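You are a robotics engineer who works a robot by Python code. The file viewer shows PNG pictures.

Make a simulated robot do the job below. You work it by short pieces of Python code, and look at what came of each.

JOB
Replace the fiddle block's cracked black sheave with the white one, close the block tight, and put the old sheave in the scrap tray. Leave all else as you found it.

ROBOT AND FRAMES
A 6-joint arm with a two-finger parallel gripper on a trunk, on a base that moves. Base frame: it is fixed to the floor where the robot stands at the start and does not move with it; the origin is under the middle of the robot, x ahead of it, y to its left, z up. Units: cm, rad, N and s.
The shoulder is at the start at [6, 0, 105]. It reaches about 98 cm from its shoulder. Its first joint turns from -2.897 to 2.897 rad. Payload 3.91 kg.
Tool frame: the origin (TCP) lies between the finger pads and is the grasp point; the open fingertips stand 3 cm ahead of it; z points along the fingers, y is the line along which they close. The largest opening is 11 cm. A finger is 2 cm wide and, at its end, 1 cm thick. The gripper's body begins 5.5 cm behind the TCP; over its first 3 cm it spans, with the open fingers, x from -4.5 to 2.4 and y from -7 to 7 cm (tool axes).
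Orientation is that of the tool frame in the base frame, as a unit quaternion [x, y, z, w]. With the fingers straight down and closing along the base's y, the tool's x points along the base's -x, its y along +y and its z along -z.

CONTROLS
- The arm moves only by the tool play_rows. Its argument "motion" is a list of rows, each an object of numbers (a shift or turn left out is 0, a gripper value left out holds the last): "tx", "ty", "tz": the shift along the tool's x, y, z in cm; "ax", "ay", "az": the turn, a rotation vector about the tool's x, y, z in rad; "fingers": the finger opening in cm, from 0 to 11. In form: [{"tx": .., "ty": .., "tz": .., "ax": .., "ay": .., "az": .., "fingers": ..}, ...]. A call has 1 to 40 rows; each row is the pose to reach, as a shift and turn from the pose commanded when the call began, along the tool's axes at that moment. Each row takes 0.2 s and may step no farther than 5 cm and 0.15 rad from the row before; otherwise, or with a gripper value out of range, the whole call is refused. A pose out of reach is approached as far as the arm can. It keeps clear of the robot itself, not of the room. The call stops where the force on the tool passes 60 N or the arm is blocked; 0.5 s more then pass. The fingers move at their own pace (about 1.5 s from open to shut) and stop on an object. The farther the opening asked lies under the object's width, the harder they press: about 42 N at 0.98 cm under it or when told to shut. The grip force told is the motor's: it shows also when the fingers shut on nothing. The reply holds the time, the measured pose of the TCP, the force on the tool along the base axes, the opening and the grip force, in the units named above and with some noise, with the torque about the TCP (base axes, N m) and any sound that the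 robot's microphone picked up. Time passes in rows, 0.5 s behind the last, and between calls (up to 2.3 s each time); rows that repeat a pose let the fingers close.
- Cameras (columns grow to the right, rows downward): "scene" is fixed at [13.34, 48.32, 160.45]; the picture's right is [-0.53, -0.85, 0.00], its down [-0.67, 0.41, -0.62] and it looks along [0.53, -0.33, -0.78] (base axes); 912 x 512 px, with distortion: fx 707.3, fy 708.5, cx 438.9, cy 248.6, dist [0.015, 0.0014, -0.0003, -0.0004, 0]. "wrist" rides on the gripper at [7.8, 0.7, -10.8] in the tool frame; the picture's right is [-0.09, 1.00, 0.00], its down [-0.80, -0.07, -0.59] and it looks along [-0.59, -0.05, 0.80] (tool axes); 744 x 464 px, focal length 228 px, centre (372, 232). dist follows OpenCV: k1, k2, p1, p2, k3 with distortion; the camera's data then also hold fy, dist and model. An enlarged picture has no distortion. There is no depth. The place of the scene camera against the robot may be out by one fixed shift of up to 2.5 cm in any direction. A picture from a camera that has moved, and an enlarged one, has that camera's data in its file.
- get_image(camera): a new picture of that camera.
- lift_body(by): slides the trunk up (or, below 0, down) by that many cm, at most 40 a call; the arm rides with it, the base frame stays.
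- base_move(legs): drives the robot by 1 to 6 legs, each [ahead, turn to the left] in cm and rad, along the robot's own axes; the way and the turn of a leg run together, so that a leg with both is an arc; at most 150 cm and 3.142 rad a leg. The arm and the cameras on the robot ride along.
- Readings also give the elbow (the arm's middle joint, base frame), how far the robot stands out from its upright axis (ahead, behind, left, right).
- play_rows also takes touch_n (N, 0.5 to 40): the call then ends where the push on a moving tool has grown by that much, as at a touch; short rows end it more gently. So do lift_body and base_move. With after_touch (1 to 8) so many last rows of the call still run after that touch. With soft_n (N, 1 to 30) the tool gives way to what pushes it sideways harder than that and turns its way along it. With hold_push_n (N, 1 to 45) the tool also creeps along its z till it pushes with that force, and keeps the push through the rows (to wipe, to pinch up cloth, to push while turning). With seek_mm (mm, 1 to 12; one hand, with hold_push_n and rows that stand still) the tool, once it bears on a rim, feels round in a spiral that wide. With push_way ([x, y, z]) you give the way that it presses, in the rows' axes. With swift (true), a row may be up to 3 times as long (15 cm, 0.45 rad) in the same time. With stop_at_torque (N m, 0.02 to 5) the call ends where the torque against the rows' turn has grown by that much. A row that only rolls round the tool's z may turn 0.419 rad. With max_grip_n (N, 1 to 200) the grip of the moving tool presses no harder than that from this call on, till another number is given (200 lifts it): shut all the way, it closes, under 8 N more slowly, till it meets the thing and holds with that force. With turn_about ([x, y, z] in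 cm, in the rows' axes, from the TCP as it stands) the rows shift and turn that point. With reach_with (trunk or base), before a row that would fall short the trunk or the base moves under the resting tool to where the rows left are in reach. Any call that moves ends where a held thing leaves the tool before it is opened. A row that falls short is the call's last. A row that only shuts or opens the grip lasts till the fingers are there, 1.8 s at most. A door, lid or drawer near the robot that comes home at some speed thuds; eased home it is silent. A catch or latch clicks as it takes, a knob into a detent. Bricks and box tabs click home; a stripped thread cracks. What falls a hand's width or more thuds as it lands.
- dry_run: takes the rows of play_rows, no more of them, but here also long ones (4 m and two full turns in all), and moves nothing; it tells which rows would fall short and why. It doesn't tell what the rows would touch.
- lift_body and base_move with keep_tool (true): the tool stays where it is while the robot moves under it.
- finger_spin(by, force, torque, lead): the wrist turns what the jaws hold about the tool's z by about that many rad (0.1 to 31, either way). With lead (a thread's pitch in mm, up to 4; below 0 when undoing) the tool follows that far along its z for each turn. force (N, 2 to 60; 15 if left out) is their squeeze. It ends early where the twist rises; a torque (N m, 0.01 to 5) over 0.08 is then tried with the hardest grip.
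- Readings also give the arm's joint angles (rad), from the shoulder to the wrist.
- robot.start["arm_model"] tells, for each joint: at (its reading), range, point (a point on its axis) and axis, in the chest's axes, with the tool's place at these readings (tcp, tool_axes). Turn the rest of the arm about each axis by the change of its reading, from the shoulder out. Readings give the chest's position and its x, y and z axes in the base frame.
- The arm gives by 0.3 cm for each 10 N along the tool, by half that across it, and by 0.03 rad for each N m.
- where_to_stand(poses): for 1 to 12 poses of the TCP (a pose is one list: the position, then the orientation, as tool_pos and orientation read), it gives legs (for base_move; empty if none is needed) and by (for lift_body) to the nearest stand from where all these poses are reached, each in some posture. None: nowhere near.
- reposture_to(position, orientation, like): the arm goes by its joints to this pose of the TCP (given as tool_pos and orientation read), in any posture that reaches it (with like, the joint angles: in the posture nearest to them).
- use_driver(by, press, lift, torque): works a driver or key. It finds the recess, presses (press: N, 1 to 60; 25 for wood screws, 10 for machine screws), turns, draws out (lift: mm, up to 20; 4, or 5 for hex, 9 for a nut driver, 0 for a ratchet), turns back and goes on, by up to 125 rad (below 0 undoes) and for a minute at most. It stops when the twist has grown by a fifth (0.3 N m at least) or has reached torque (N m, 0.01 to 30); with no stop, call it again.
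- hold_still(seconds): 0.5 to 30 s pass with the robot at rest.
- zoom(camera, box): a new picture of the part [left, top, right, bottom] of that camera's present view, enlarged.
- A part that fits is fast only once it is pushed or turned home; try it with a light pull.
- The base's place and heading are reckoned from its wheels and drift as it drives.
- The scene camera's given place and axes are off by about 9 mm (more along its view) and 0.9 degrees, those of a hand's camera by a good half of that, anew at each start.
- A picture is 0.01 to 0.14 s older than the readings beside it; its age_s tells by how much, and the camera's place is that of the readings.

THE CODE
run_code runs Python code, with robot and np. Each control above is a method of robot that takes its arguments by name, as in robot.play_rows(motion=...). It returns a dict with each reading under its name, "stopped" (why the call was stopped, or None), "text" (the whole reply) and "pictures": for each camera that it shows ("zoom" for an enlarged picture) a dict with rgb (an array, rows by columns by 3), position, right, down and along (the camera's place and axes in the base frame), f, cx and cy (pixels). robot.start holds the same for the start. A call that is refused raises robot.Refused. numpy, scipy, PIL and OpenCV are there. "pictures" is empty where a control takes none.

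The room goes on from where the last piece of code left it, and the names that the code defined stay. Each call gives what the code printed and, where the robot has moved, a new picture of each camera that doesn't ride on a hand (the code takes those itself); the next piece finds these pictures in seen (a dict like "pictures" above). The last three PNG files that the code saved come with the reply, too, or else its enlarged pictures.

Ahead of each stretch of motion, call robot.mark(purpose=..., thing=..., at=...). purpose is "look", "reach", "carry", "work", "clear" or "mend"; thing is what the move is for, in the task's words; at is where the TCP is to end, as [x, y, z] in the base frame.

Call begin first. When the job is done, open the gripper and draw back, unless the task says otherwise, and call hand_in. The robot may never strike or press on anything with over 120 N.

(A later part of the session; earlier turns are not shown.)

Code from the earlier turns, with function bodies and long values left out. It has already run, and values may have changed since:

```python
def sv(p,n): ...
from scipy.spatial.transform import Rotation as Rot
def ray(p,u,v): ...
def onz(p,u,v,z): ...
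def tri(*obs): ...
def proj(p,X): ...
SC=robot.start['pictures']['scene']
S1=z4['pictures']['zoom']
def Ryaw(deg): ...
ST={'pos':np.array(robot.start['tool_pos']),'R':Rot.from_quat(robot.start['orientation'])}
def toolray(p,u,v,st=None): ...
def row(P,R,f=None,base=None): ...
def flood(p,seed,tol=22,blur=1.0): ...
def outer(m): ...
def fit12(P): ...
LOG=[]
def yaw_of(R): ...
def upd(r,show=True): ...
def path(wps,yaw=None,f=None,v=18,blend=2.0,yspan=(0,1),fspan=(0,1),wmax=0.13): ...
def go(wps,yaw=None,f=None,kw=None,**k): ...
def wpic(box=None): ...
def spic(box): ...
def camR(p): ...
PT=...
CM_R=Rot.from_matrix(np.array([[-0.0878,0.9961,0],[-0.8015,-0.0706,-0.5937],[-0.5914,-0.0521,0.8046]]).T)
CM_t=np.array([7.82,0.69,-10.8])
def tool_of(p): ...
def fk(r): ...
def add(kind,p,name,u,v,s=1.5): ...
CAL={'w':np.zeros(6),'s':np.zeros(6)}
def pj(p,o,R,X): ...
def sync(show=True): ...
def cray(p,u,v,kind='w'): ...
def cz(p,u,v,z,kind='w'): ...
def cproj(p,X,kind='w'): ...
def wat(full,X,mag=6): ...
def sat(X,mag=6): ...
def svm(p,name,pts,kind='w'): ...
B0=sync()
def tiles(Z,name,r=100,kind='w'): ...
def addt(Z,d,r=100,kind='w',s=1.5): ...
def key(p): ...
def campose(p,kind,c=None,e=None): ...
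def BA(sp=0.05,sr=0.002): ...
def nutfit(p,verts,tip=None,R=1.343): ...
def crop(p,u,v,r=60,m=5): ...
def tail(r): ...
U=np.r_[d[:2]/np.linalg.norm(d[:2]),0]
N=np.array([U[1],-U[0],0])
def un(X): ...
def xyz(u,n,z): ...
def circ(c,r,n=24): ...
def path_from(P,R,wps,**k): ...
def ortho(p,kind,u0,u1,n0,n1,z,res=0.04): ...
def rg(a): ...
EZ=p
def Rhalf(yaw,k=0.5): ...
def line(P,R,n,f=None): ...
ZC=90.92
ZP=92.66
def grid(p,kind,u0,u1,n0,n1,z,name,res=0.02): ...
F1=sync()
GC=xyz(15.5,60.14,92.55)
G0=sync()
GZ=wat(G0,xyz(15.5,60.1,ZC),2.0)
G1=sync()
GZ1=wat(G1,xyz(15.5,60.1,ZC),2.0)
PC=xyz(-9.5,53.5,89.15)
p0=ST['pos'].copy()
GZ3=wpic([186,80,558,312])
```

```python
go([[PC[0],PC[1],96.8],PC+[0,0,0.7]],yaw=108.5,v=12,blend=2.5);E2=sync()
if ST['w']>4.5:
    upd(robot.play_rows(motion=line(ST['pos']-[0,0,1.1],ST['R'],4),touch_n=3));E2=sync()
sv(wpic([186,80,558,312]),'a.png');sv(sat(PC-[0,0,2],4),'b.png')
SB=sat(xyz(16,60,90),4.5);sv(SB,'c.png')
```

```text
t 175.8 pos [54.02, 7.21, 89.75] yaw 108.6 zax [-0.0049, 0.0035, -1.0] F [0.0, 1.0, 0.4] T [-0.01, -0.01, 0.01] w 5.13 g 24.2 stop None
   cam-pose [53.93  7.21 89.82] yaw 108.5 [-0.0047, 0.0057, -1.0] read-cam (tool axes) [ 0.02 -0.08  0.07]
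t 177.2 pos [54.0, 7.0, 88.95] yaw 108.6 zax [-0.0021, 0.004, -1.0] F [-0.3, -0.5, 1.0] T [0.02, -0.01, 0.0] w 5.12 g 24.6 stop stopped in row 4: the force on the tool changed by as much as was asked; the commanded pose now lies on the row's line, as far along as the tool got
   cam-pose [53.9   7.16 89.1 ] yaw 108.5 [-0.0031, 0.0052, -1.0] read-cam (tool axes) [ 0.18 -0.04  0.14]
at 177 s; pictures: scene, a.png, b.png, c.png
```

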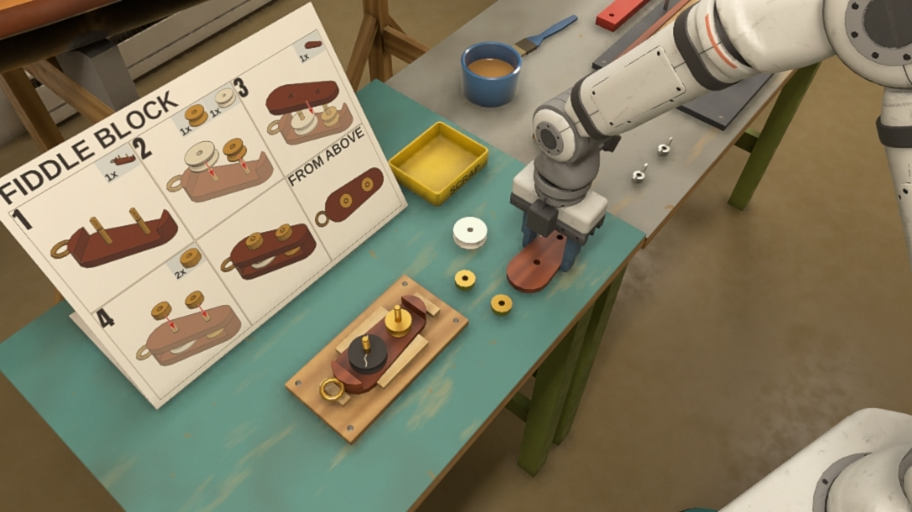

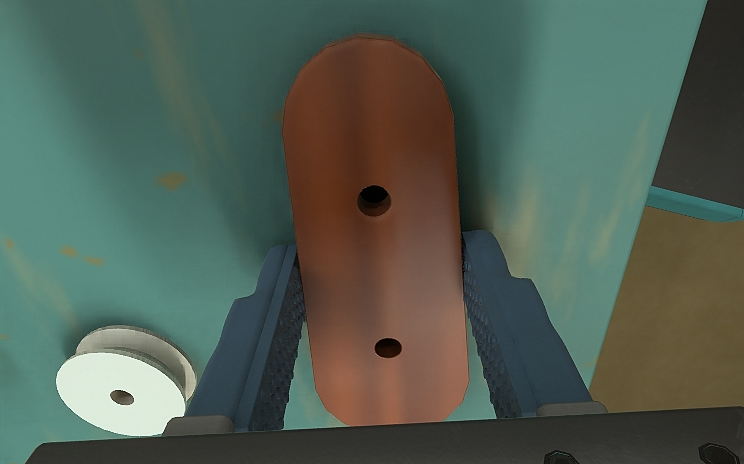

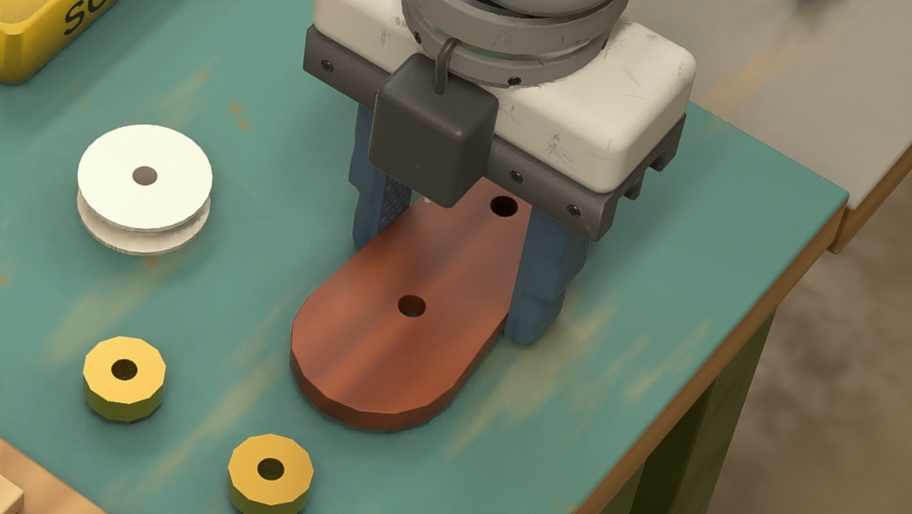

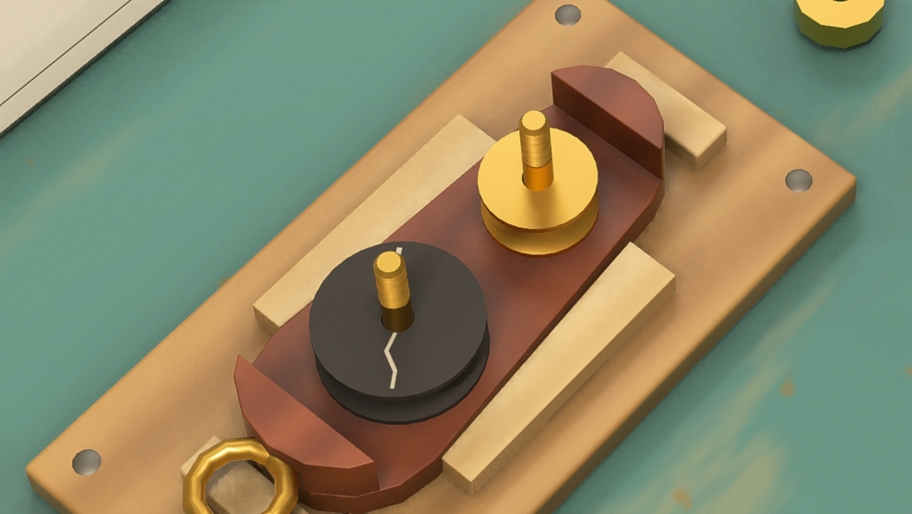

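```python
pL=cz(SB,389.5,261,ZP,'s');pS=cz(SB,533,120.5,ZP,'s');print(un(pL),un(pS),un(cz(SB,398.5,319,89.82,'s')))
robot.mark(purpose='clear',thing="the block's top cheek",at=(ST['pos']+[0,0,3]).round(2).tolist())
upd(robot.play_rows(motion=[dict(fingers=6.2,tz=-0.05)]));F2=sync();PUT_C=dict(ST);FZ2=wpic([186,80,558,312])
GB=np.r_[pL[:2]+0.05*N[:2],91.65]
robot.mark(purpose='reach',thing="the cracked black sheave",at=GB.round(2).tolist())
p0=ST['pos'].copy()
go([[p0[0],p0[1],98],[GB[0],GB[1],98],[GB[0],GB[1],93.6]],yaw=108.5,v=13,blend=1.5)
G0=sync();GZ=wat(G0,np.r_[GB[:2],89.82],3.0);svm(GZ,'a.png',circ(np.r_[ST['pos'][:2],89.82],2.3));print(un(ST['pos']))
grid(GZ,'w',10,25,55,65,89.82,'b.png');SCK=sat(PC-[0,0,2],4);sv(SCK,'c.png')
```

```text
[18.153 60.071 92.66 ] [12.722 60.174 92.66 ] [18.191 60.049 89.82 ]
t 177.8 pos [53.91, 7.04, 89.02] yaw 108.6 zax [-0.0049, 0.0035, -1.0] F [-0.1, -0.3, -0.2] T [-0.05, 0.01, -0.01] w 6.22 g 0.2 stop None
   cam-pose [53.8   7.15 89.17] yaw 108.5 [-0.0051, 0.0064, -1.0] read-cam (tool axes) [ 0.14 -0.07  0.15]
t 181.3 pos [51.82, 35.54, 93.37] yaw 108.6 zax [0.0044, -0.0007, -1.0] F [0.9, -0.8, 0.1] T [0.0, -0.03, 0.0] w 6.22 g 0.1 stop None
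   cam-pose [51.65 35.57 93.36] yaw 108.5 [0.0033, 0.0, -1.0] read-cam (tool axes) [ 0.08 -0.15 -0.01]
[18.169 60.023 93.364]
at 181 s; pictures: scene, a.png, b.png, c.png
```

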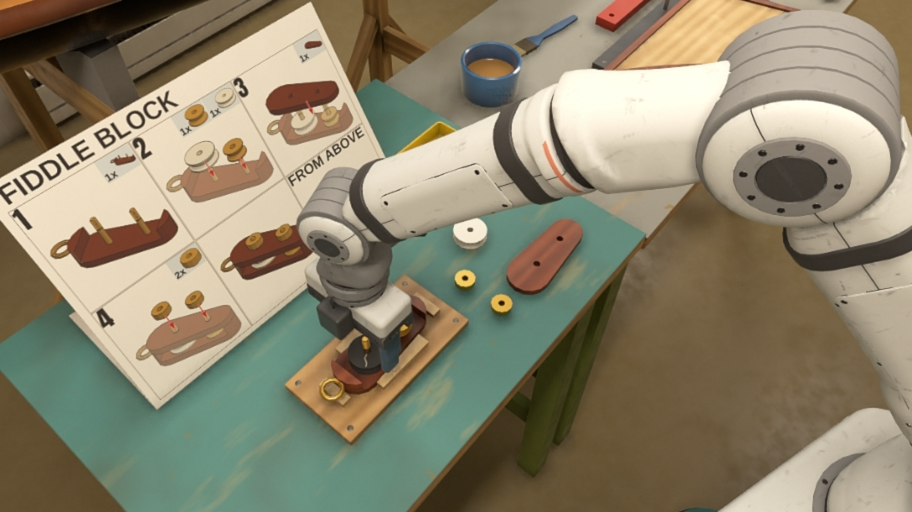

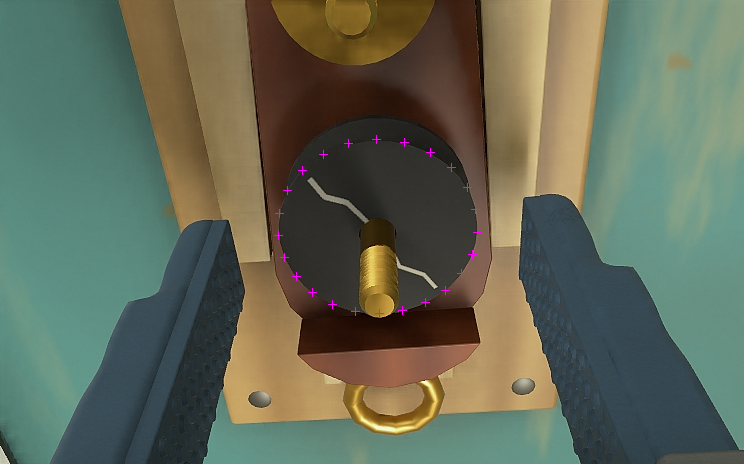

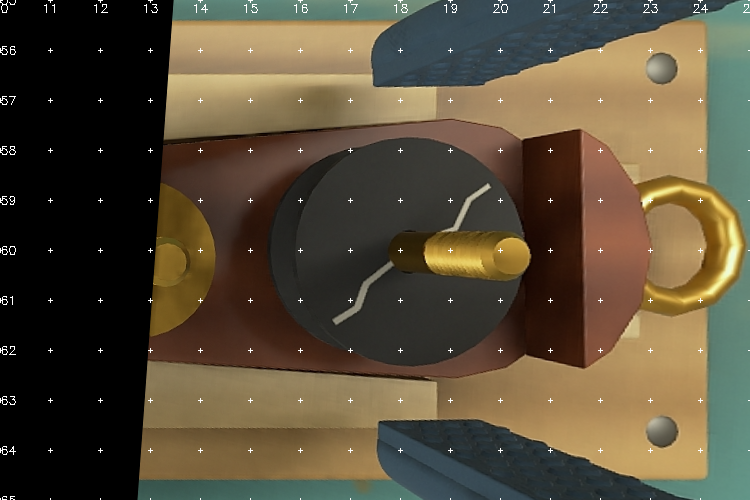

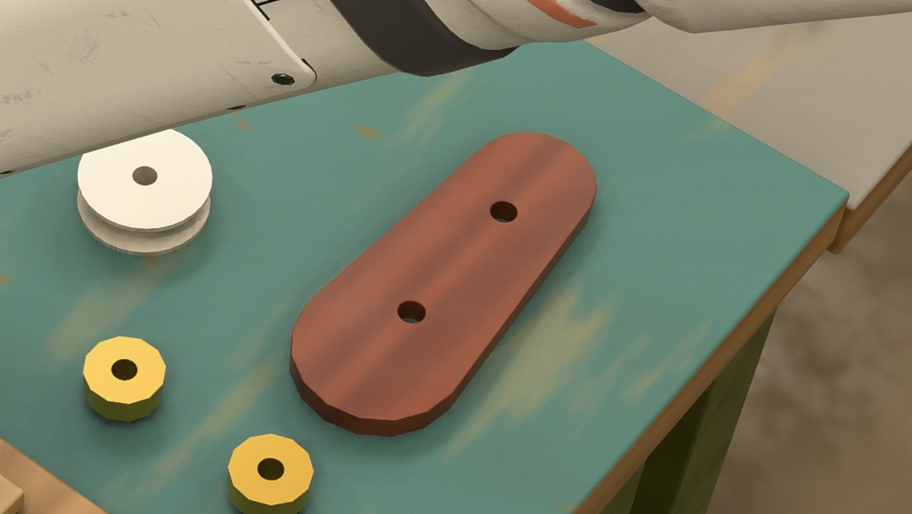

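```python
upd(robot.play_rows(motion=line(np.r_[ST['pos'][:2]+0.03*N[:2]+0.02*U[:2],91.62],Rhalf(108.5),4,f=5.6),touch_n=5));G1=sync()
if LOG[-1]['stopped'] is None:
    upd(robot.play_rows(motion=[dict(fingers=0)],max_grip_n=20));G2=sync();GRIP_B=dict(ST)
    REF_B=wpic([256,130,504,285]);sv(REF_B,'a.png');REF_B6=wpic([316,190,440,267])
    robot.mark(purpose='carry',thing="the cracked black sheave, to the scrap tray",at=xyz(-12.3,74.7,89.8).round(2).tolist())
    upd(robot.play_rows(motion=line(ST['pos']+[0,0,5.3],ST['R'],10),touch_n=8));G3=sync();UP_B=dict(ST)
    UPB=wpic([256,130,504,285]);sv(UPB,'b.png');UP_B6=wpic([316,190,440,267])
o,R=CM_t+CAL['w'][:3],CM_R*Rot.from_rotvec(CAL['w'][3:])
def intool(p,u,v,axis,val):
    o,R=CM_t+CAL['w'][:3],CM_R*Rot.from_rotvec(CAL['w'][3:]);d=R.apply([(u-p['cx'])/p['f'],(v-p['cy'])/p['f'],1]);return o+d*(val-o[axis])/d[axis]
for uv in [(590,130),(620,255),(670,260),(740,463)]:print(intool(EZ,*uv,0,0.6)-[0,1.2,0])
def ctri(*obs):
    A=np.zeros((3,3));b=np.zeros(3)
    for p,k,u,v in obs:
        o,d=cray(p,u,v,k);d=d/np.linalg.norm(d);M=np.eye(3)-np.outer(d,d);A+=M;b+=M@o
    return np.linalg.solve(A,b)
print('rim',un(ctri((S1,'s',413,285),(B0,'w',172,241))),un(ctri((S1,'s',585,134),(B0,'w',46,225))))
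print('inner',[un(cz(S1,*uv,89.1,'s')) for uv in [(335,110),(500,86),(497,211),(333,234)]])
print('floor',[un(cz(S1,*uv,86.35,'s')) for uv in [(350,140),(495,127)]])
# sheet's right edge
for uv in [(408,209),(360,107),(311,3)]:
    o,d=cray(SC,*uv,'s');print('sheet',un(o+d*(-4.1-o@U)/(d@U)))
```

```text
t 182.5 pos [51.76, 35.55, 91.73] yaw 108.6 zax [0.0044, -0.0007, -1.0] F [0.5, 0.0, 0.5] T [0.0, 0.02, 0.0] w 5.63 g 0.0 stop None
   cam-pose [51.72 35.59 91.77] yaw 108.6 [0.0021, 0.0016, -1.0] read-cam (tool axes) [ 0.05 -0.03  0.04]
t 183.9 pos [51.71, 35.41, 91.67] yaw 108.6 zax [0.0044, -0.0007, -1.0] F [0.2, -0.4, -0.5] T [-0.01, -0.01, -0.02] w 4.49 g 20.5 stop None
   cam-pose [51.71 35.52 91.74] yaw 108.4 [0.0013, 0.0002, -1.0] read-cam (tool axes) [0.1  0.04 0.07]
t 186.9 pos [51.83, 35.56, 96.99] yaw 108.6 zax [0.0044, -0.0007, -1.0] F [-0.4, -0.9, 0.5] T [0.02, 0.05, 0.02] w 4.49 g 20.2 stop None
   cam-pose [51.75 35.83 96.94] yaw 108.6 [0.0025, 0.0002, -1.0] read-cam (tool axes) [ 0.28  0.01 -0.05]
[0.6   1.209 3.211]
[0.6   1.154 0.726]
[0.6   1.602 0.583]
[ 0.6    1.622 -2.263]
rim [-6.957 70.873 88.325] [-18.369  70.82   88.472]
inner [array([-11.994,  79.618,  89.1  ]), array([-17.772,  75.136,  89.1  ]), array([-11.86 ,  70.447,  89.1  ]), array([-6.45 , 74.779, 89.1  ])]
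floor [array([-13.103,  79.828,  86.35 ]), array([-17.903,  75.449,  86.35 ])]
sheet [-4.1   74.045 85.121]
sheet [-4.1   81.86  99.843]
sheet [ -4.1    88.608 112.528]
at 187 s; pictures: scene, a.png, b.png
```

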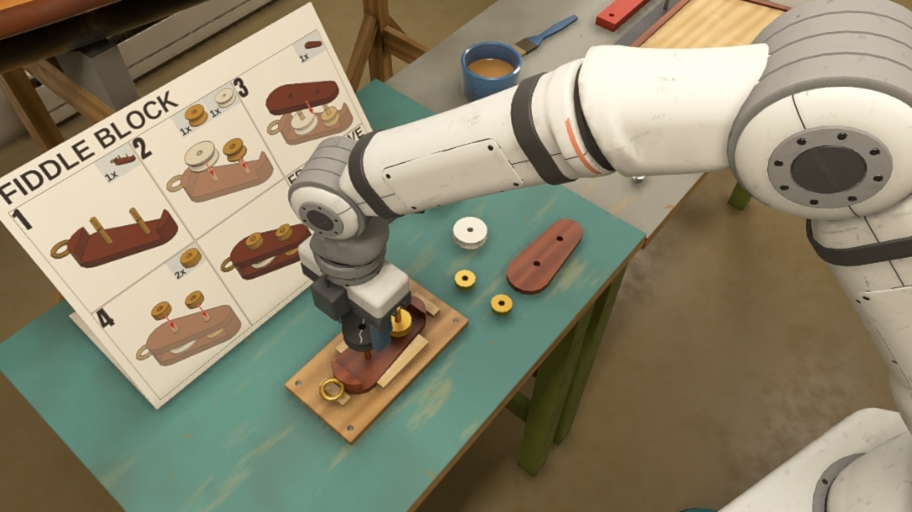

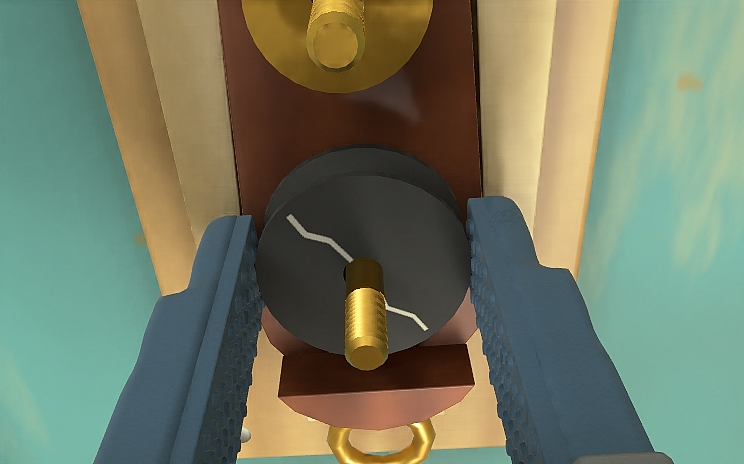

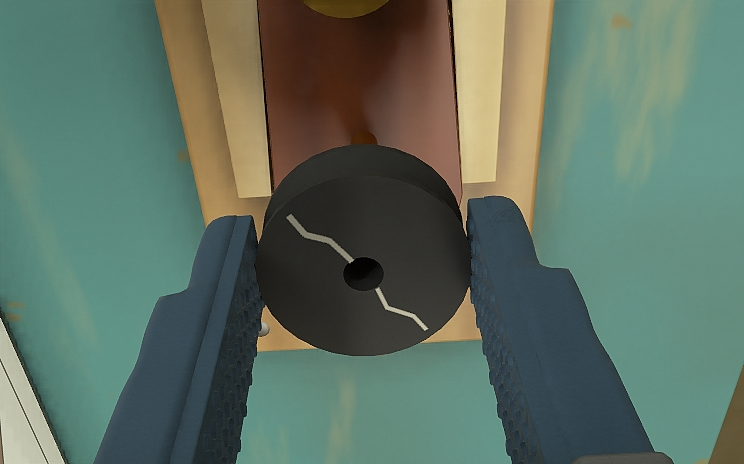

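```python
PTR=xyz(-12.6,75.15,89.8)
rows=path([xyz(-10,66,97),xyz(-12.6,75.15,96.3),xyz(-12.6,75.15,92.9)],yaw=108,v=15,blend=3)
d=robot.dry_run(motion=rows)['text'];print(d)
if 'every row' in d:
    upd(robot.play_rows(motion=rows));T0=sync();print(un(ST['pos']))
    TZp=wpic([220,90,530,290]);sv(TZp,'a.png');grid(TZp,'w',-20,-4,69,81,88.8,'b.png')
SB=sat(xyz(16,60,90),4.5);sv(SB,'c.png')
```

```text
every row is in reach
t 190.2 pos [75.48, 10.69, 93.03] yaw 108.0 zax [-0.0019, -0.006, -1.0] F [-0.2, -0.5, -0.3] T [0.02, 0.01, -0.03] w 4.49 g 19.8 stop None
   cam-pose [75.36 10.79 93.08] yaw 108.0 [-0.004, -0.0036, -1.0] read-cam (tool axes) [ 0.13 -0.09  0.05]
[-12.642  75.067  93.08 ]
at 190 s; pictures: scene, a.png, b.png, c.png
```

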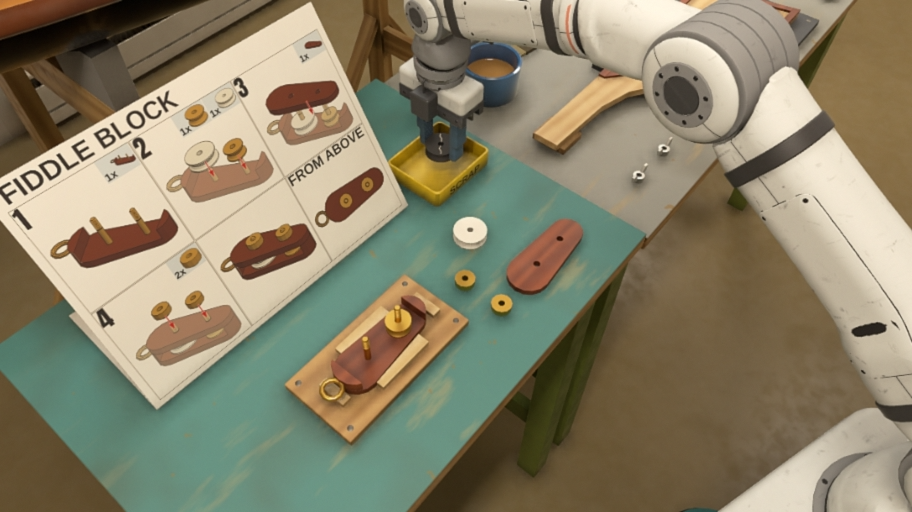

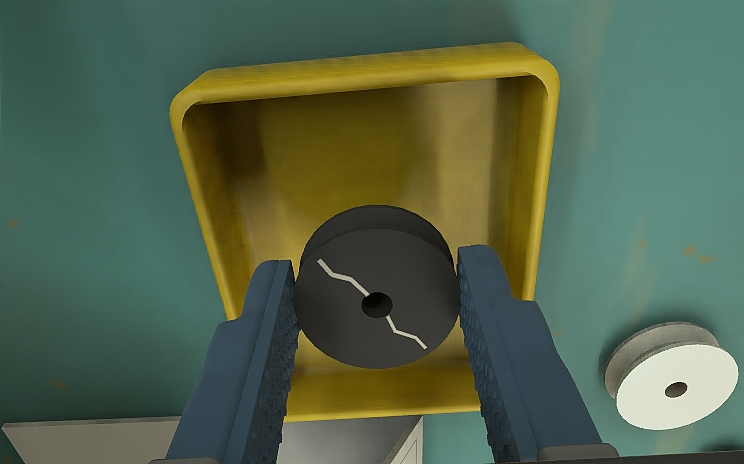

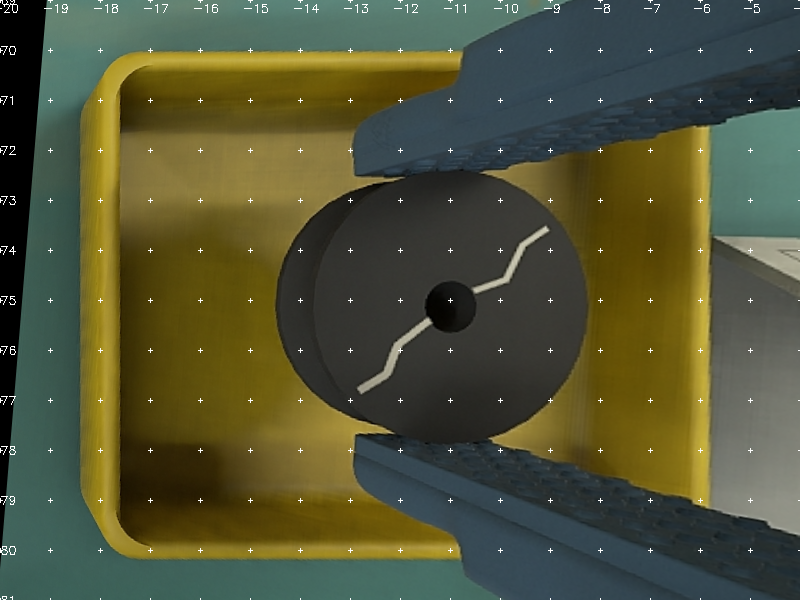

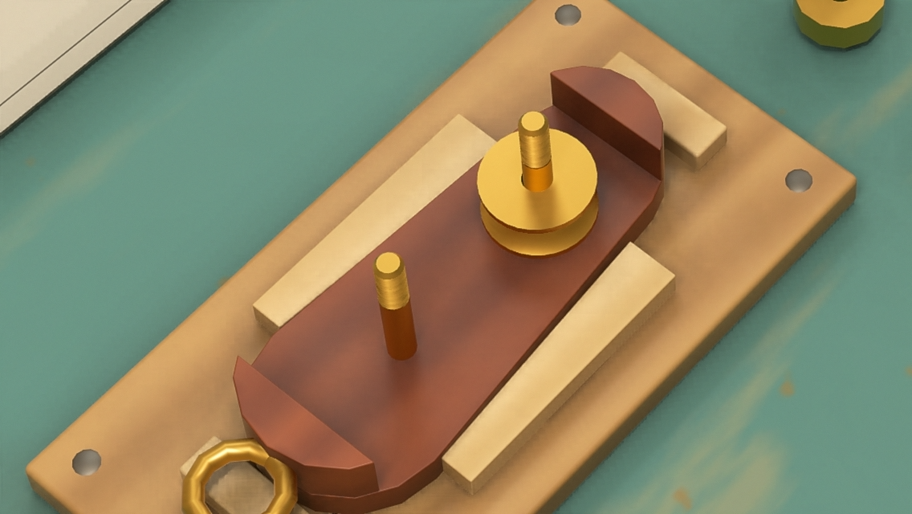

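```python
upd(robot.play_rows(motion=line(xyz(-12.5,75.1,89.35),ST['R'],9),touch_n=3));T1=sync()
if ST['pos'][2]<90.3:
    robot.mark(purpose='clear',thing="the cracked black sheave",at=(ST['pos']+[0,0,4]).round(2).tolist())
    upd(robot.play_rows(motion=[dict(fingers=5.5,tz=-0.05)]));T2=sync()
    GW=np.r_[PT['wh'][:2],89.45]
    robot.mark(purpose='reach',thing="the white sheave",at=GW.round(2).tolist())
    p0=ST['pos'].copy()
    go([[p0[0],p0[1],95],[GW[0],GW[1],95],[GW[0],GW[1],91.4]],yaw=108.5,f=5.9,fspan=(0.5,1),v=11,blend=1.5)
    G0=sync();GZ=wat(G0,PT['wh'],3.0);svm(GZ,'a.png',circ(np.r_[ST['pos'][:2],PT['wh'][2]],2.3)+[np.r_[ST['pos'][:2],PT['wh'][2]]]);print(un(ST['pos']),cproj(GZ,np.r_[ST['pos'][:2],PT['wh'][2]]))
sv(spic([380,110,520,260]),'b.png')
```

```text
t 192.6 pos [75.58, 10.73, 89.86] yaw 108.0 zax [-0.0019, -0.006, -1.0] F [-1.0, 0.0, 1.6] T [0.0, -0.02, -0.04] w 4.49 g 20.2 stop stopped in row 9: the force on the tool changed by as much as was asked; the commanded pose now lies on the row's line, as far along as the tool got
   cam-pose [75.44 10.75 89.83] yaw 108.1 [-0.0018, -0.003, -1.0] read-cam (tool axes) [ 0.06 -0.13 -0.03]
t 193.5 pos [75.63, 10.8, 89.91] yaw 108.0 zax [-0.0019, -0.006, -1.0] F [-0.1, 0.0, 1.0] T [0.01, -0.01, 0.02] w 5.52 g 0.0 stop None
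   cam-pose [75.46 10.77 89.92] yaw 108.0 [-0.0015, -0.0023, -1.0] read-cam (tool axes) [ 0.03 -0.17  0.  ]
t 195.9 pos [62.27, 14.26, 91.42] yaw 108.5 zax [0.0012, 0.0016, -1.0] F [0.1, 0.1, -0.5] T [0.01, 0.02, -0.01] w 5.89 g 0.1 stop None
   cam-pose [62.26 14.31 91.29] yaw 108.4 [0.0024, 0.0022, -1.0] read-cam (tool axes) [ 0.05  0.   -0.13]
[-5.305 63.661 91.293] [368.291 231.865]
at 196 s; pictures: scene, a.png, b.png
```

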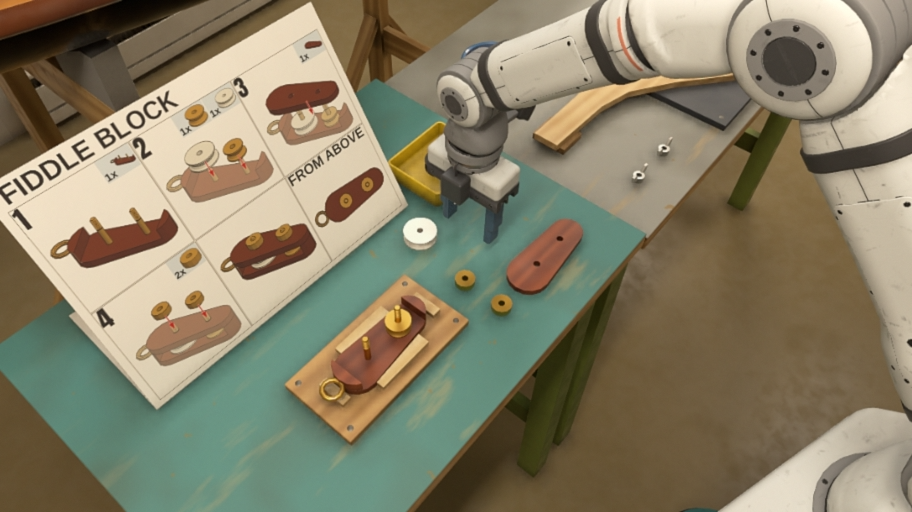

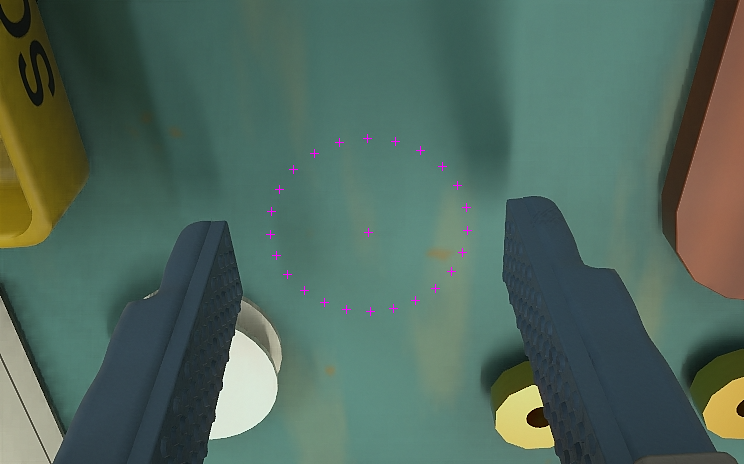

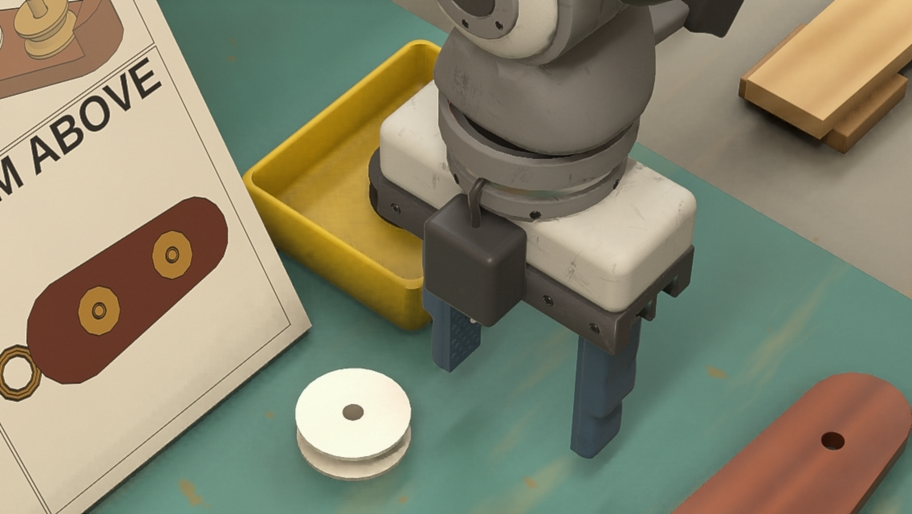

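```python
for r in LOG[-3:]:print([l for l in r['text'].split('\n') if 'sound' in l or 'heard' in l])
SW=spic([380,110,520,260]);w2=cz(SW,353,412,PT['wh'][2],'s');print(w2,un(w2))
SW6=sat(w2);svm(SW6,'a.png',circ(w2,2.3)+[w2],'s');sv(wpic(),'b.png')
print('sheet foot',un(cz(SW,311,328,86.1,'s')),un(cz(SW,82,513,86.1,'s')))
```

```text
[]
[]
[]
[65.642 20.184 87.622] [-0.739 68.671 87.622]
sheet foot [-3.908 73.862 86.1  ] [ 9.09  74.234 86.1  ]
at 196 s; pictures: a.png, b.png
```

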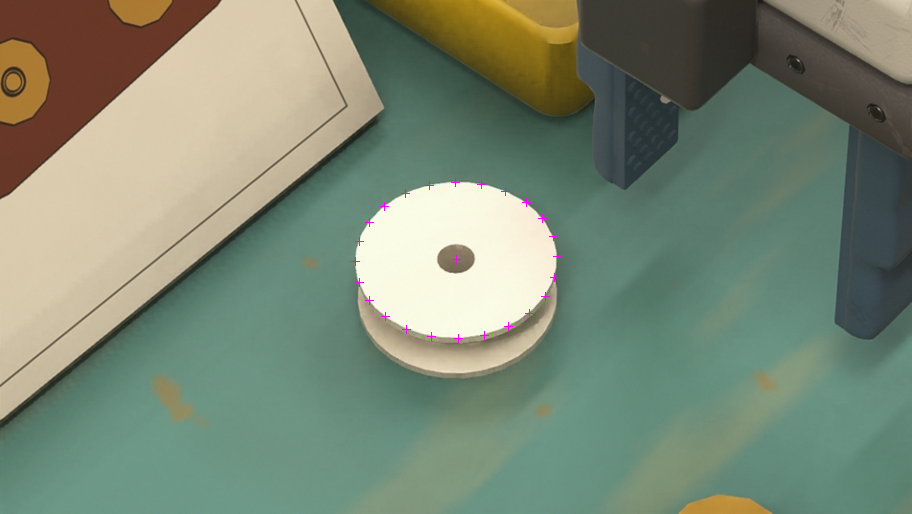

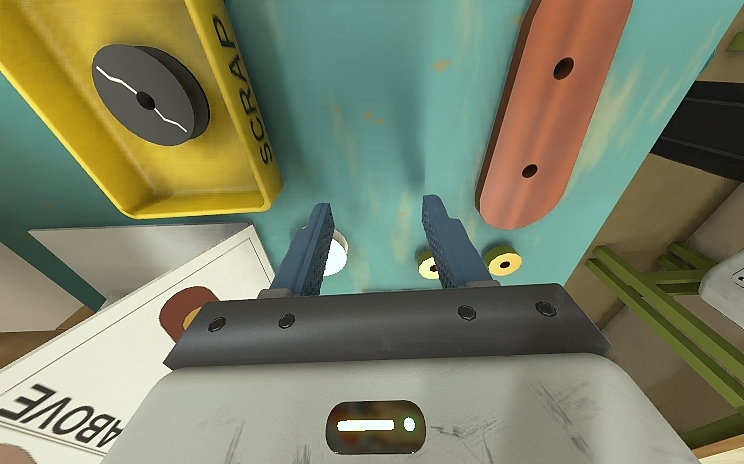

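```python
GW=np.r_[w2[:2],89.45]
robot.mark(purpose='reach',thing="the white sheave",at=GW.round(2).tolist())
p0=ST['pos'].copy()
go([[(p0[0]+GW[0])/2,(p0[1]+GW[1])/2,92.6],[GW[0],GW[1],91.6]],yaw=108.5,v=8,blend=3)
G0=sync();GZ=wat(G0,w2,3.0);svm(GZ,'a.png',circ(np.r_[ST['pos'][:2],w2[2]],2.3)+[np.r_[ST['pos'][:2],w2[2]]]);print(un(ST['pos']),cproj(GZ,np.r_[ST['pos'][:2],w2[2]]))
```

```text
t 197.3 pos [65.64, 20.15, 91.73] yaw 108.5 zax [0.0012, 0.0016, -1.0] F [-0.6, 0.0, -0.4] T [-0.02, -0.01, 0.02] w 5.89 g 0.1 stop None
   cam-pose [65.54 20.22 91.54] yaw 108.4 [-0.0013, 0.0013, -1.0] read-cam (tool axes) [ 0.1  -0.07 -0.19]
[-0.673 68.586 91.543] [376.548 235.521]
at 197 s; pictures: scene, a.png
```

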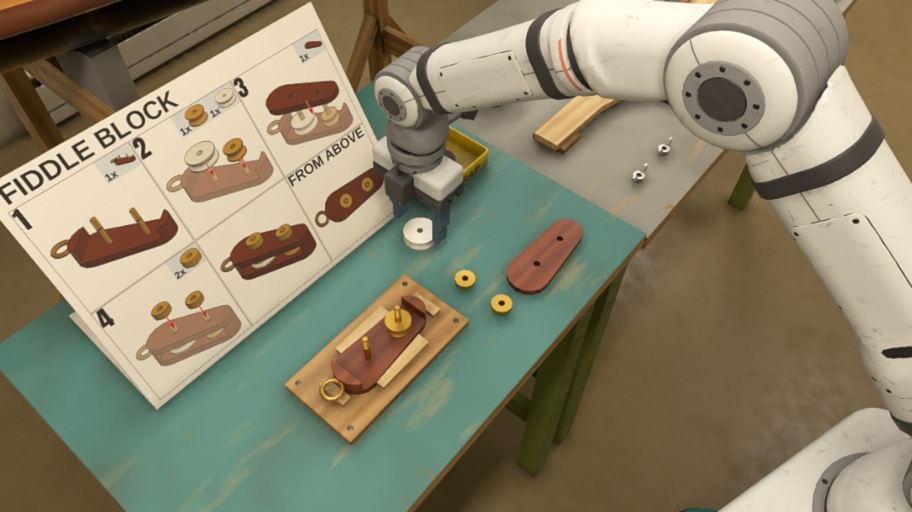

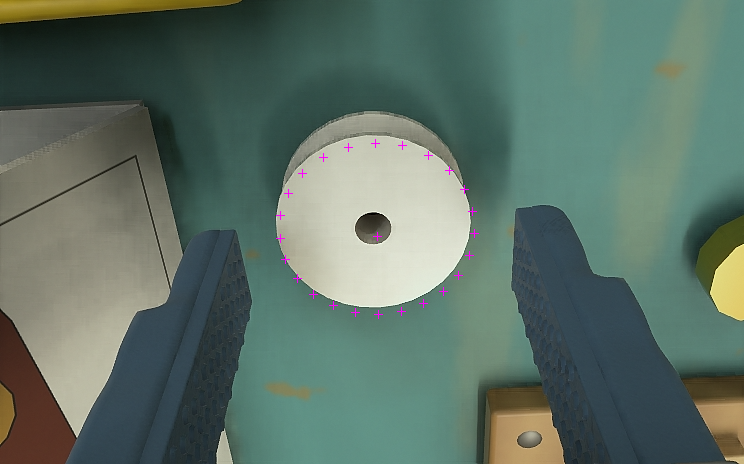

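```python
c=cz(GZ,373,228,w2[2]-0.08);print(un(c))
upd(robot.play_rows(motion=line(np.r_[c[:2],89.4],Rhalf(108.5),5,f=5.6),touch_n=5));G1=sync()
if LOG[-1]['stopped'] is None:
    upd(robot.play_rows(motion=[dict(fingers=0)],max_grip_n=30));G2=sync()
    HW=wpic([256,130,504,285]);sv(HW,'a.png')
    SB=sat(xyz(16,60,90),4.5);sv(SB,'c.png')
    if 4.2<ST['w']<4.8:
        pL=cz(SB,389.5,262.5,ZP,'s')
        robot.mark(purpose='carry',thing="the white sheave, onto the block's empty pin",at=[round(pL[0],2),round(pL[1],2),91.65])
        p0=ST['pos'].copy()
        go([p0+[0,0,8.6]-N*1.0,[pL[0],pL[1],98],[pL[0],pL[1],96.45]],yaw=108.5,v=12,blend=1.5)
        G3=sync();OW=wpic([256,100,504,255]);sv(OW,'b.png');print(un(ST['pos']),un(pL))
```

```text
[-0.836 68.659 87.542]
t 198.7 pos [65.65, 20.03, 89.49] yaw 108.5 zax [0.0012, 0.0016, -1.0] F [0.2, 0.7, -0.1] T [-0.01, -0.01, 0.01] w 5.61 g 0.0 stop None
   cam-pose [65.49 20.16 89.45] yaw 108.4 [-0.0017, 0.0012, -1.0] read-cam (tool axes) [ 0.18 -0.11 -0.04]
t 200.0 pos [65.67, 19.94, 89.48] yaw 108.6 zax [-0.0012, -0.0016, -1.0] F [-0.6, 0.5, 1.4] T [-0.01, 0.04, -0.01] w 4.39 g 25.2 stop None
   cam-pose [65.48 20.04 89.45] yaw 108.6 [-0.0001, -0.0003, -1.0] read-cam (tool axes) [ 0.15 -0.15 -0.03]
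t 202.9 pos [51.97, 35.57, 96.56] yaw 108.6 zax [-0.0012, -0.0016, -1.0] F [-0.4, -0.4, 0.4] T [-0.03, 0.0, 0.0] w 4.39 g 26.0 stop None
   cam-pose [51.78 35.59 96.61] yaw 108.7 [-0.0011, -0.0007, -1.0] read-cam (tool axes) [ 0.08 -0.18  0.05]
[18.155 60.15  96.607] [18.184 60.04  92.66 ]
at 203 s; pictures: scene, a.png, c.png, b.png
```

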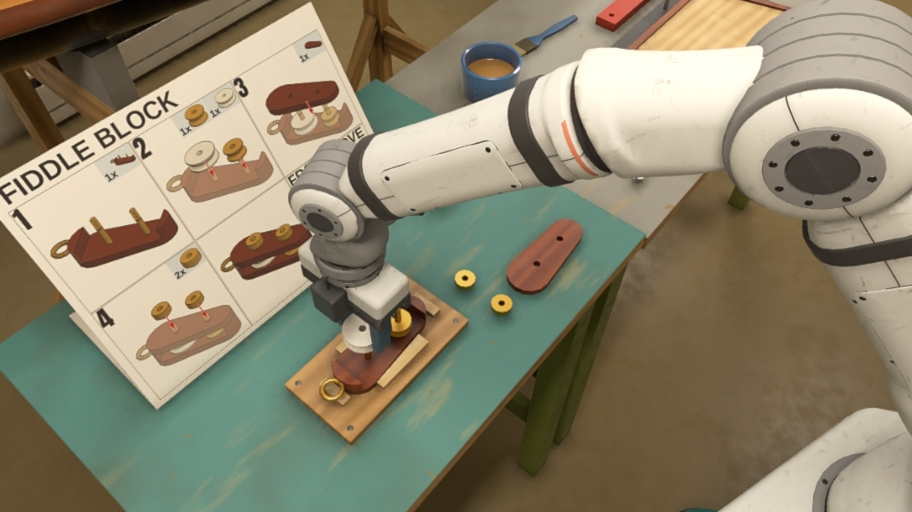

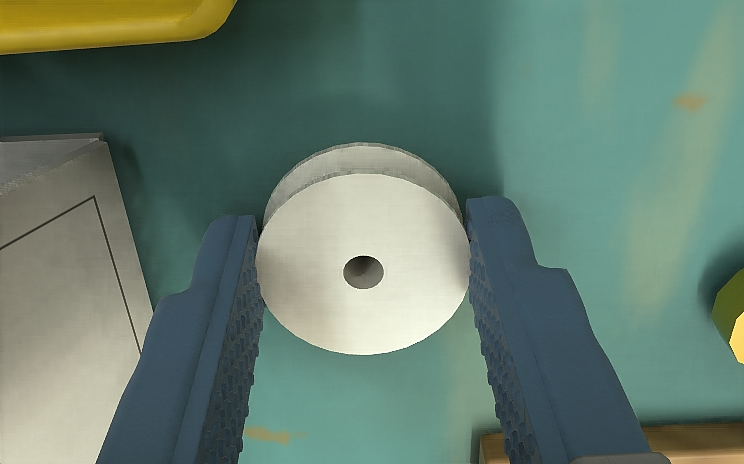

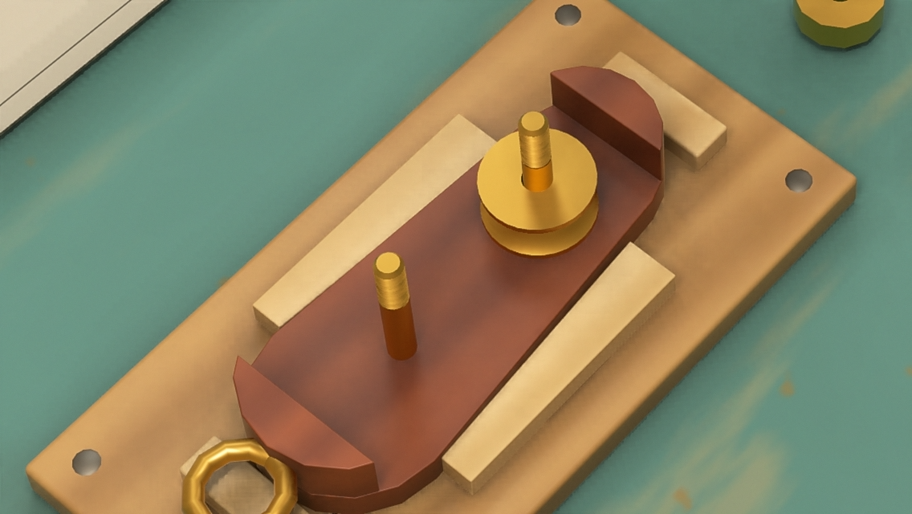

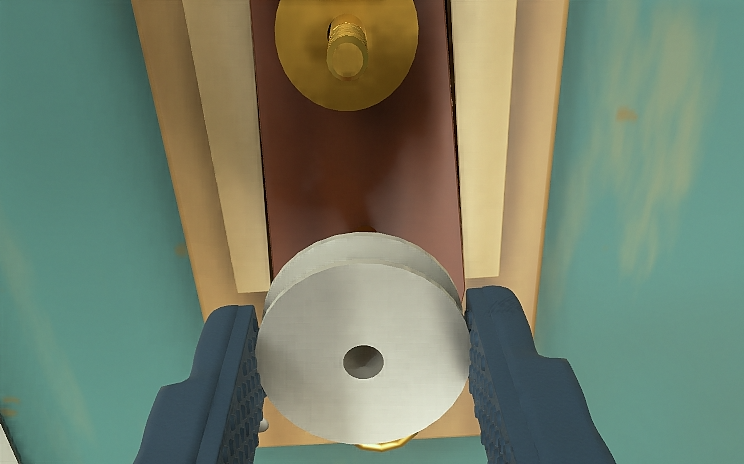

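```python
PT['pS']=cz(SB,532.5,121.5,ZP,'s');PT['pL']=pL
Z={k:wat(G3,PT[k]) for k in('s1','s2','pS')};tiles(Z,'a.png',r=70)
SO=sat(pL);svm(SO,'b.png',[pL+[0,0,ST['pos'][2]-1.85-ZP],pL-[0,0,4.34]],'s');print(cproj(SO,pL+[0,0,ST['pos'][2]-1.85-ZP],'s'))
hw=intool(HW,363.3,272,2,1.85);print(hw)
```

```text
[448.259 203.284]
[0.009 0.009 1.85 ]
at 203 s; pictures: a.png, b.png
```

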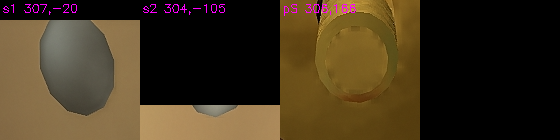

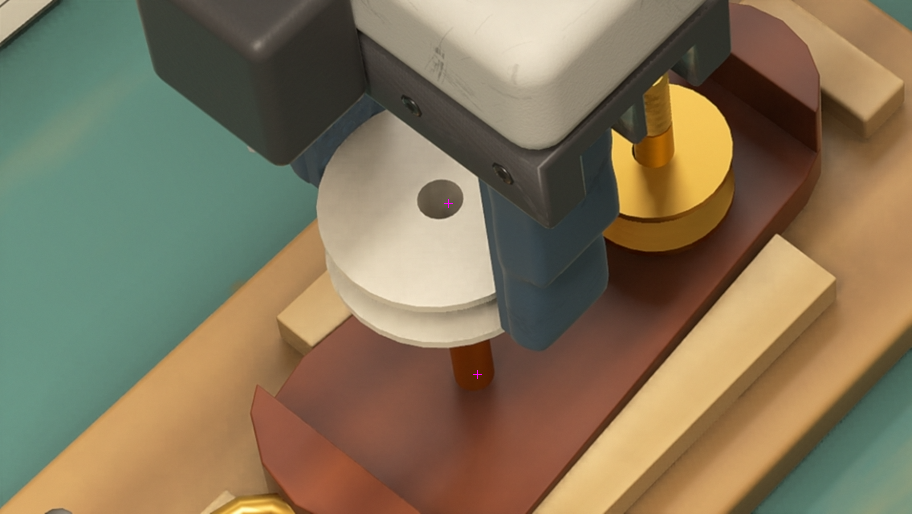

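```python
upd(robot.play_rows(motion=line(ST['pos']-0.04*U-0.17*N-[0,0,0.4],ST['R'],2),touch_n=4));G4=sync()
SO=sat(pL);svm(SO,'b.png',[pL+[0,0,ST['pos'][2]-1.85-ZP],pL-[0,0,4.34]],'s');print(cproj(SO,pL+[0,0,ST['pos'][2]-1.85-ZP],'s'),un(ST['pos']))
Z={k:wat(G4,PT[k]) for k in('pS',)};tiles(Z,'a.png',r=70)
```

```text
t 203.8 pos [51.87, 35.49, 96.07] yaw 108.6 zax [-0.0012, -0.0016, -1.0] F [1.0, -0.8, 0.7] T [0.0, 0.03, 0.0] w 4.39 g 24.7 stop None
   cam-pose [51.64 35.45 96.17] yaw 108.6 [-0.0012, 0.0013, -1.0] read-cam (tool axes) [ 0.03 -0.23  0.1 ]
[450.295 215.514] [18.058 59.976 96.172]
at 204 s; pictures: scene, b.png, a.png
```

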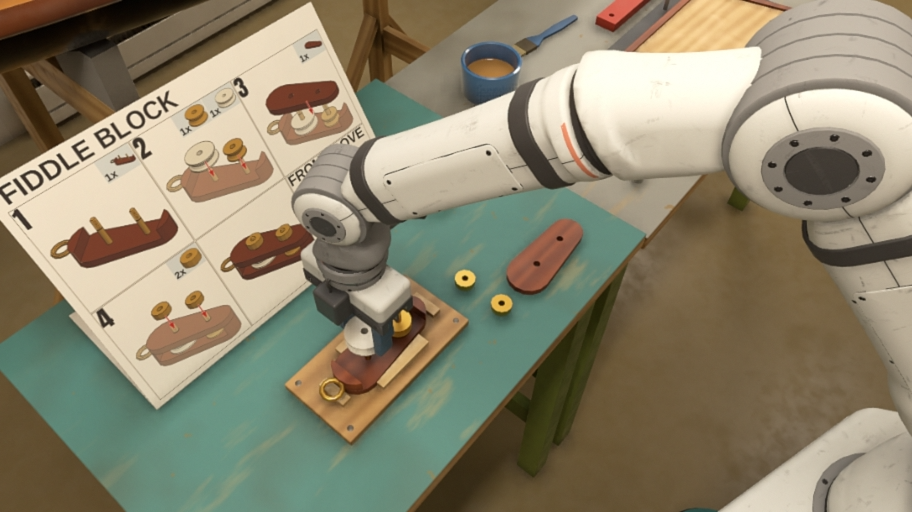

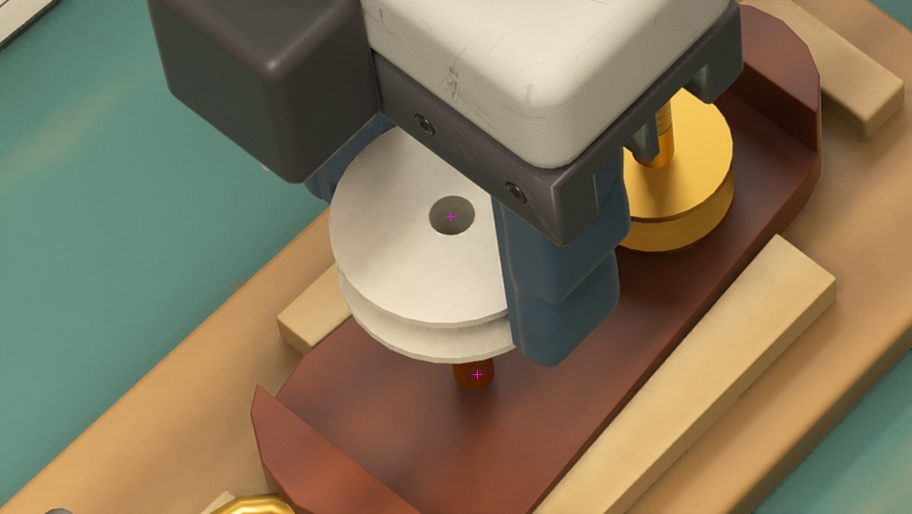

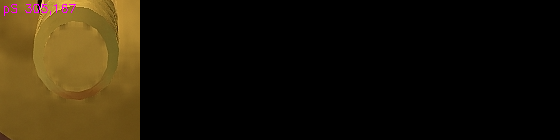

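```python
upd(robot.play_rows(motion=line(np.r_[ST['pos'][:2]+0.02*U[:2],91.4],ST['R'],14),touch_n=5));G5=sync()
sv(wpic([256,130,504,285]),'a.png');sv(sat(pL-[0,0,2]),'b.png')
```

```text
t 205.9 pos [51.75, 35.61, 94.31] yaw 108.6 zax [-0.0012, -0.0016, -1.0] F [-0.5, -0.9, 0.4] T [0.01, -0.02, -0.01] w 4.39 g 25.2 stop stopped in row 8: the force on the tool changed by as much as was asked; the commanded pose now lies on the row's line, as far along as the tool got
   cam-pose [51.54 35.53 94.24] yaw 108.7 [-0.0035, 0.0008, -1.0] read-cam (tool axes) [-0.01 -0.23 -0.07]
at 206 s; pictures: scene, a.png, b.png
```

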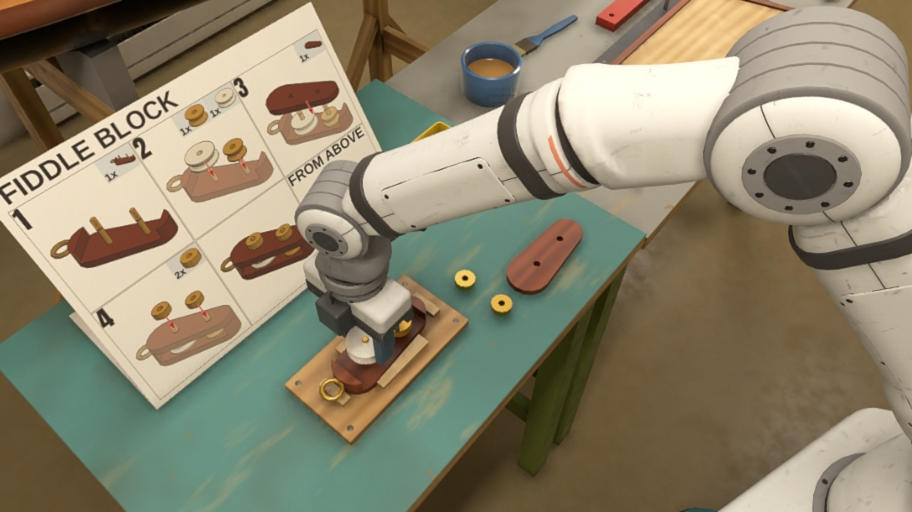

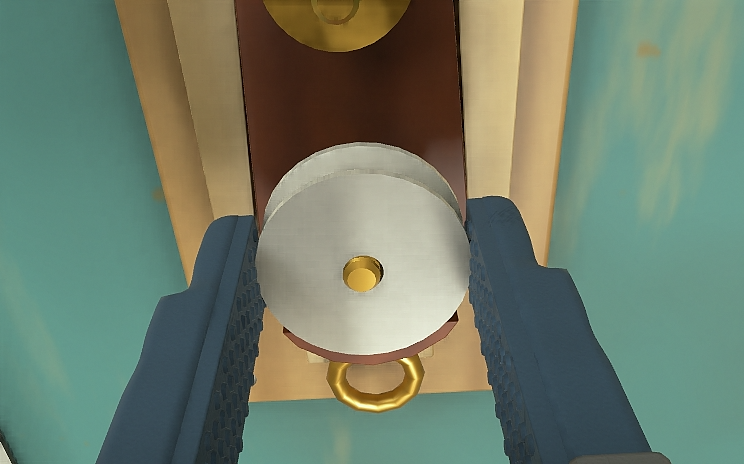

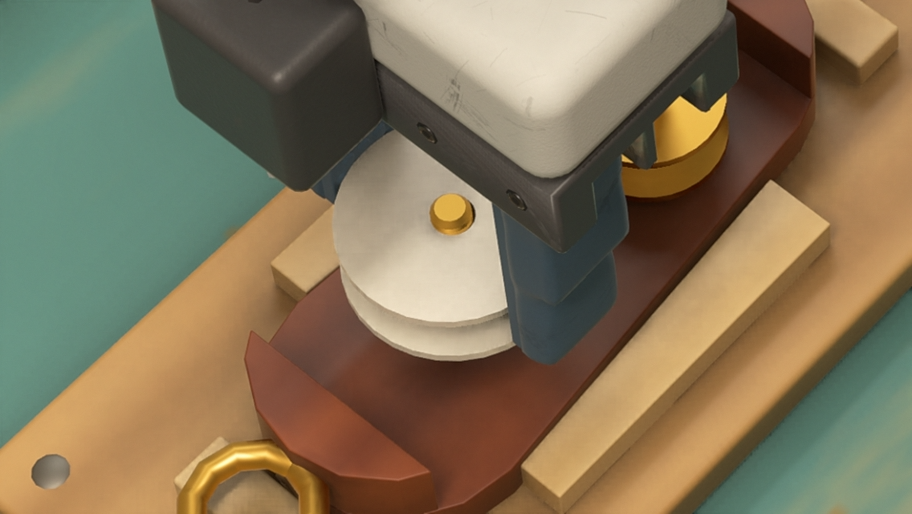

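```python
upd(robot.play_rows(motion=line(np.r_[ST['pos'][:2]+0.07*N[:2],91.35],ST['R'],10),touch_n=7));G5=sync()
sv(wpic([256,130,504,285]),'a.png');sv(sat(pL-[0,0,2]),'b.png');SCK=sat(PC-[0,0,2],4);sv(SCK,'c.png')
```

```text
t 208.0 pos [51.74, 35.43, 91.52] yaw 108.6 zax [0.0005, -0.0028, -1.0] F [-0.1, 0.5, 5.5] T [-0.04, 0.07, 0.01] w 4.39 g 26.0 stop None
   cam-pose [51.66 35.6  91.71] yaw 108.6 [0.0013, 0.0022, -1.0] read-cam (tool axes) [ 0.18 -0.02  0.19]
at 208 s; pictures: scene, a.png, b.png, c.png
```

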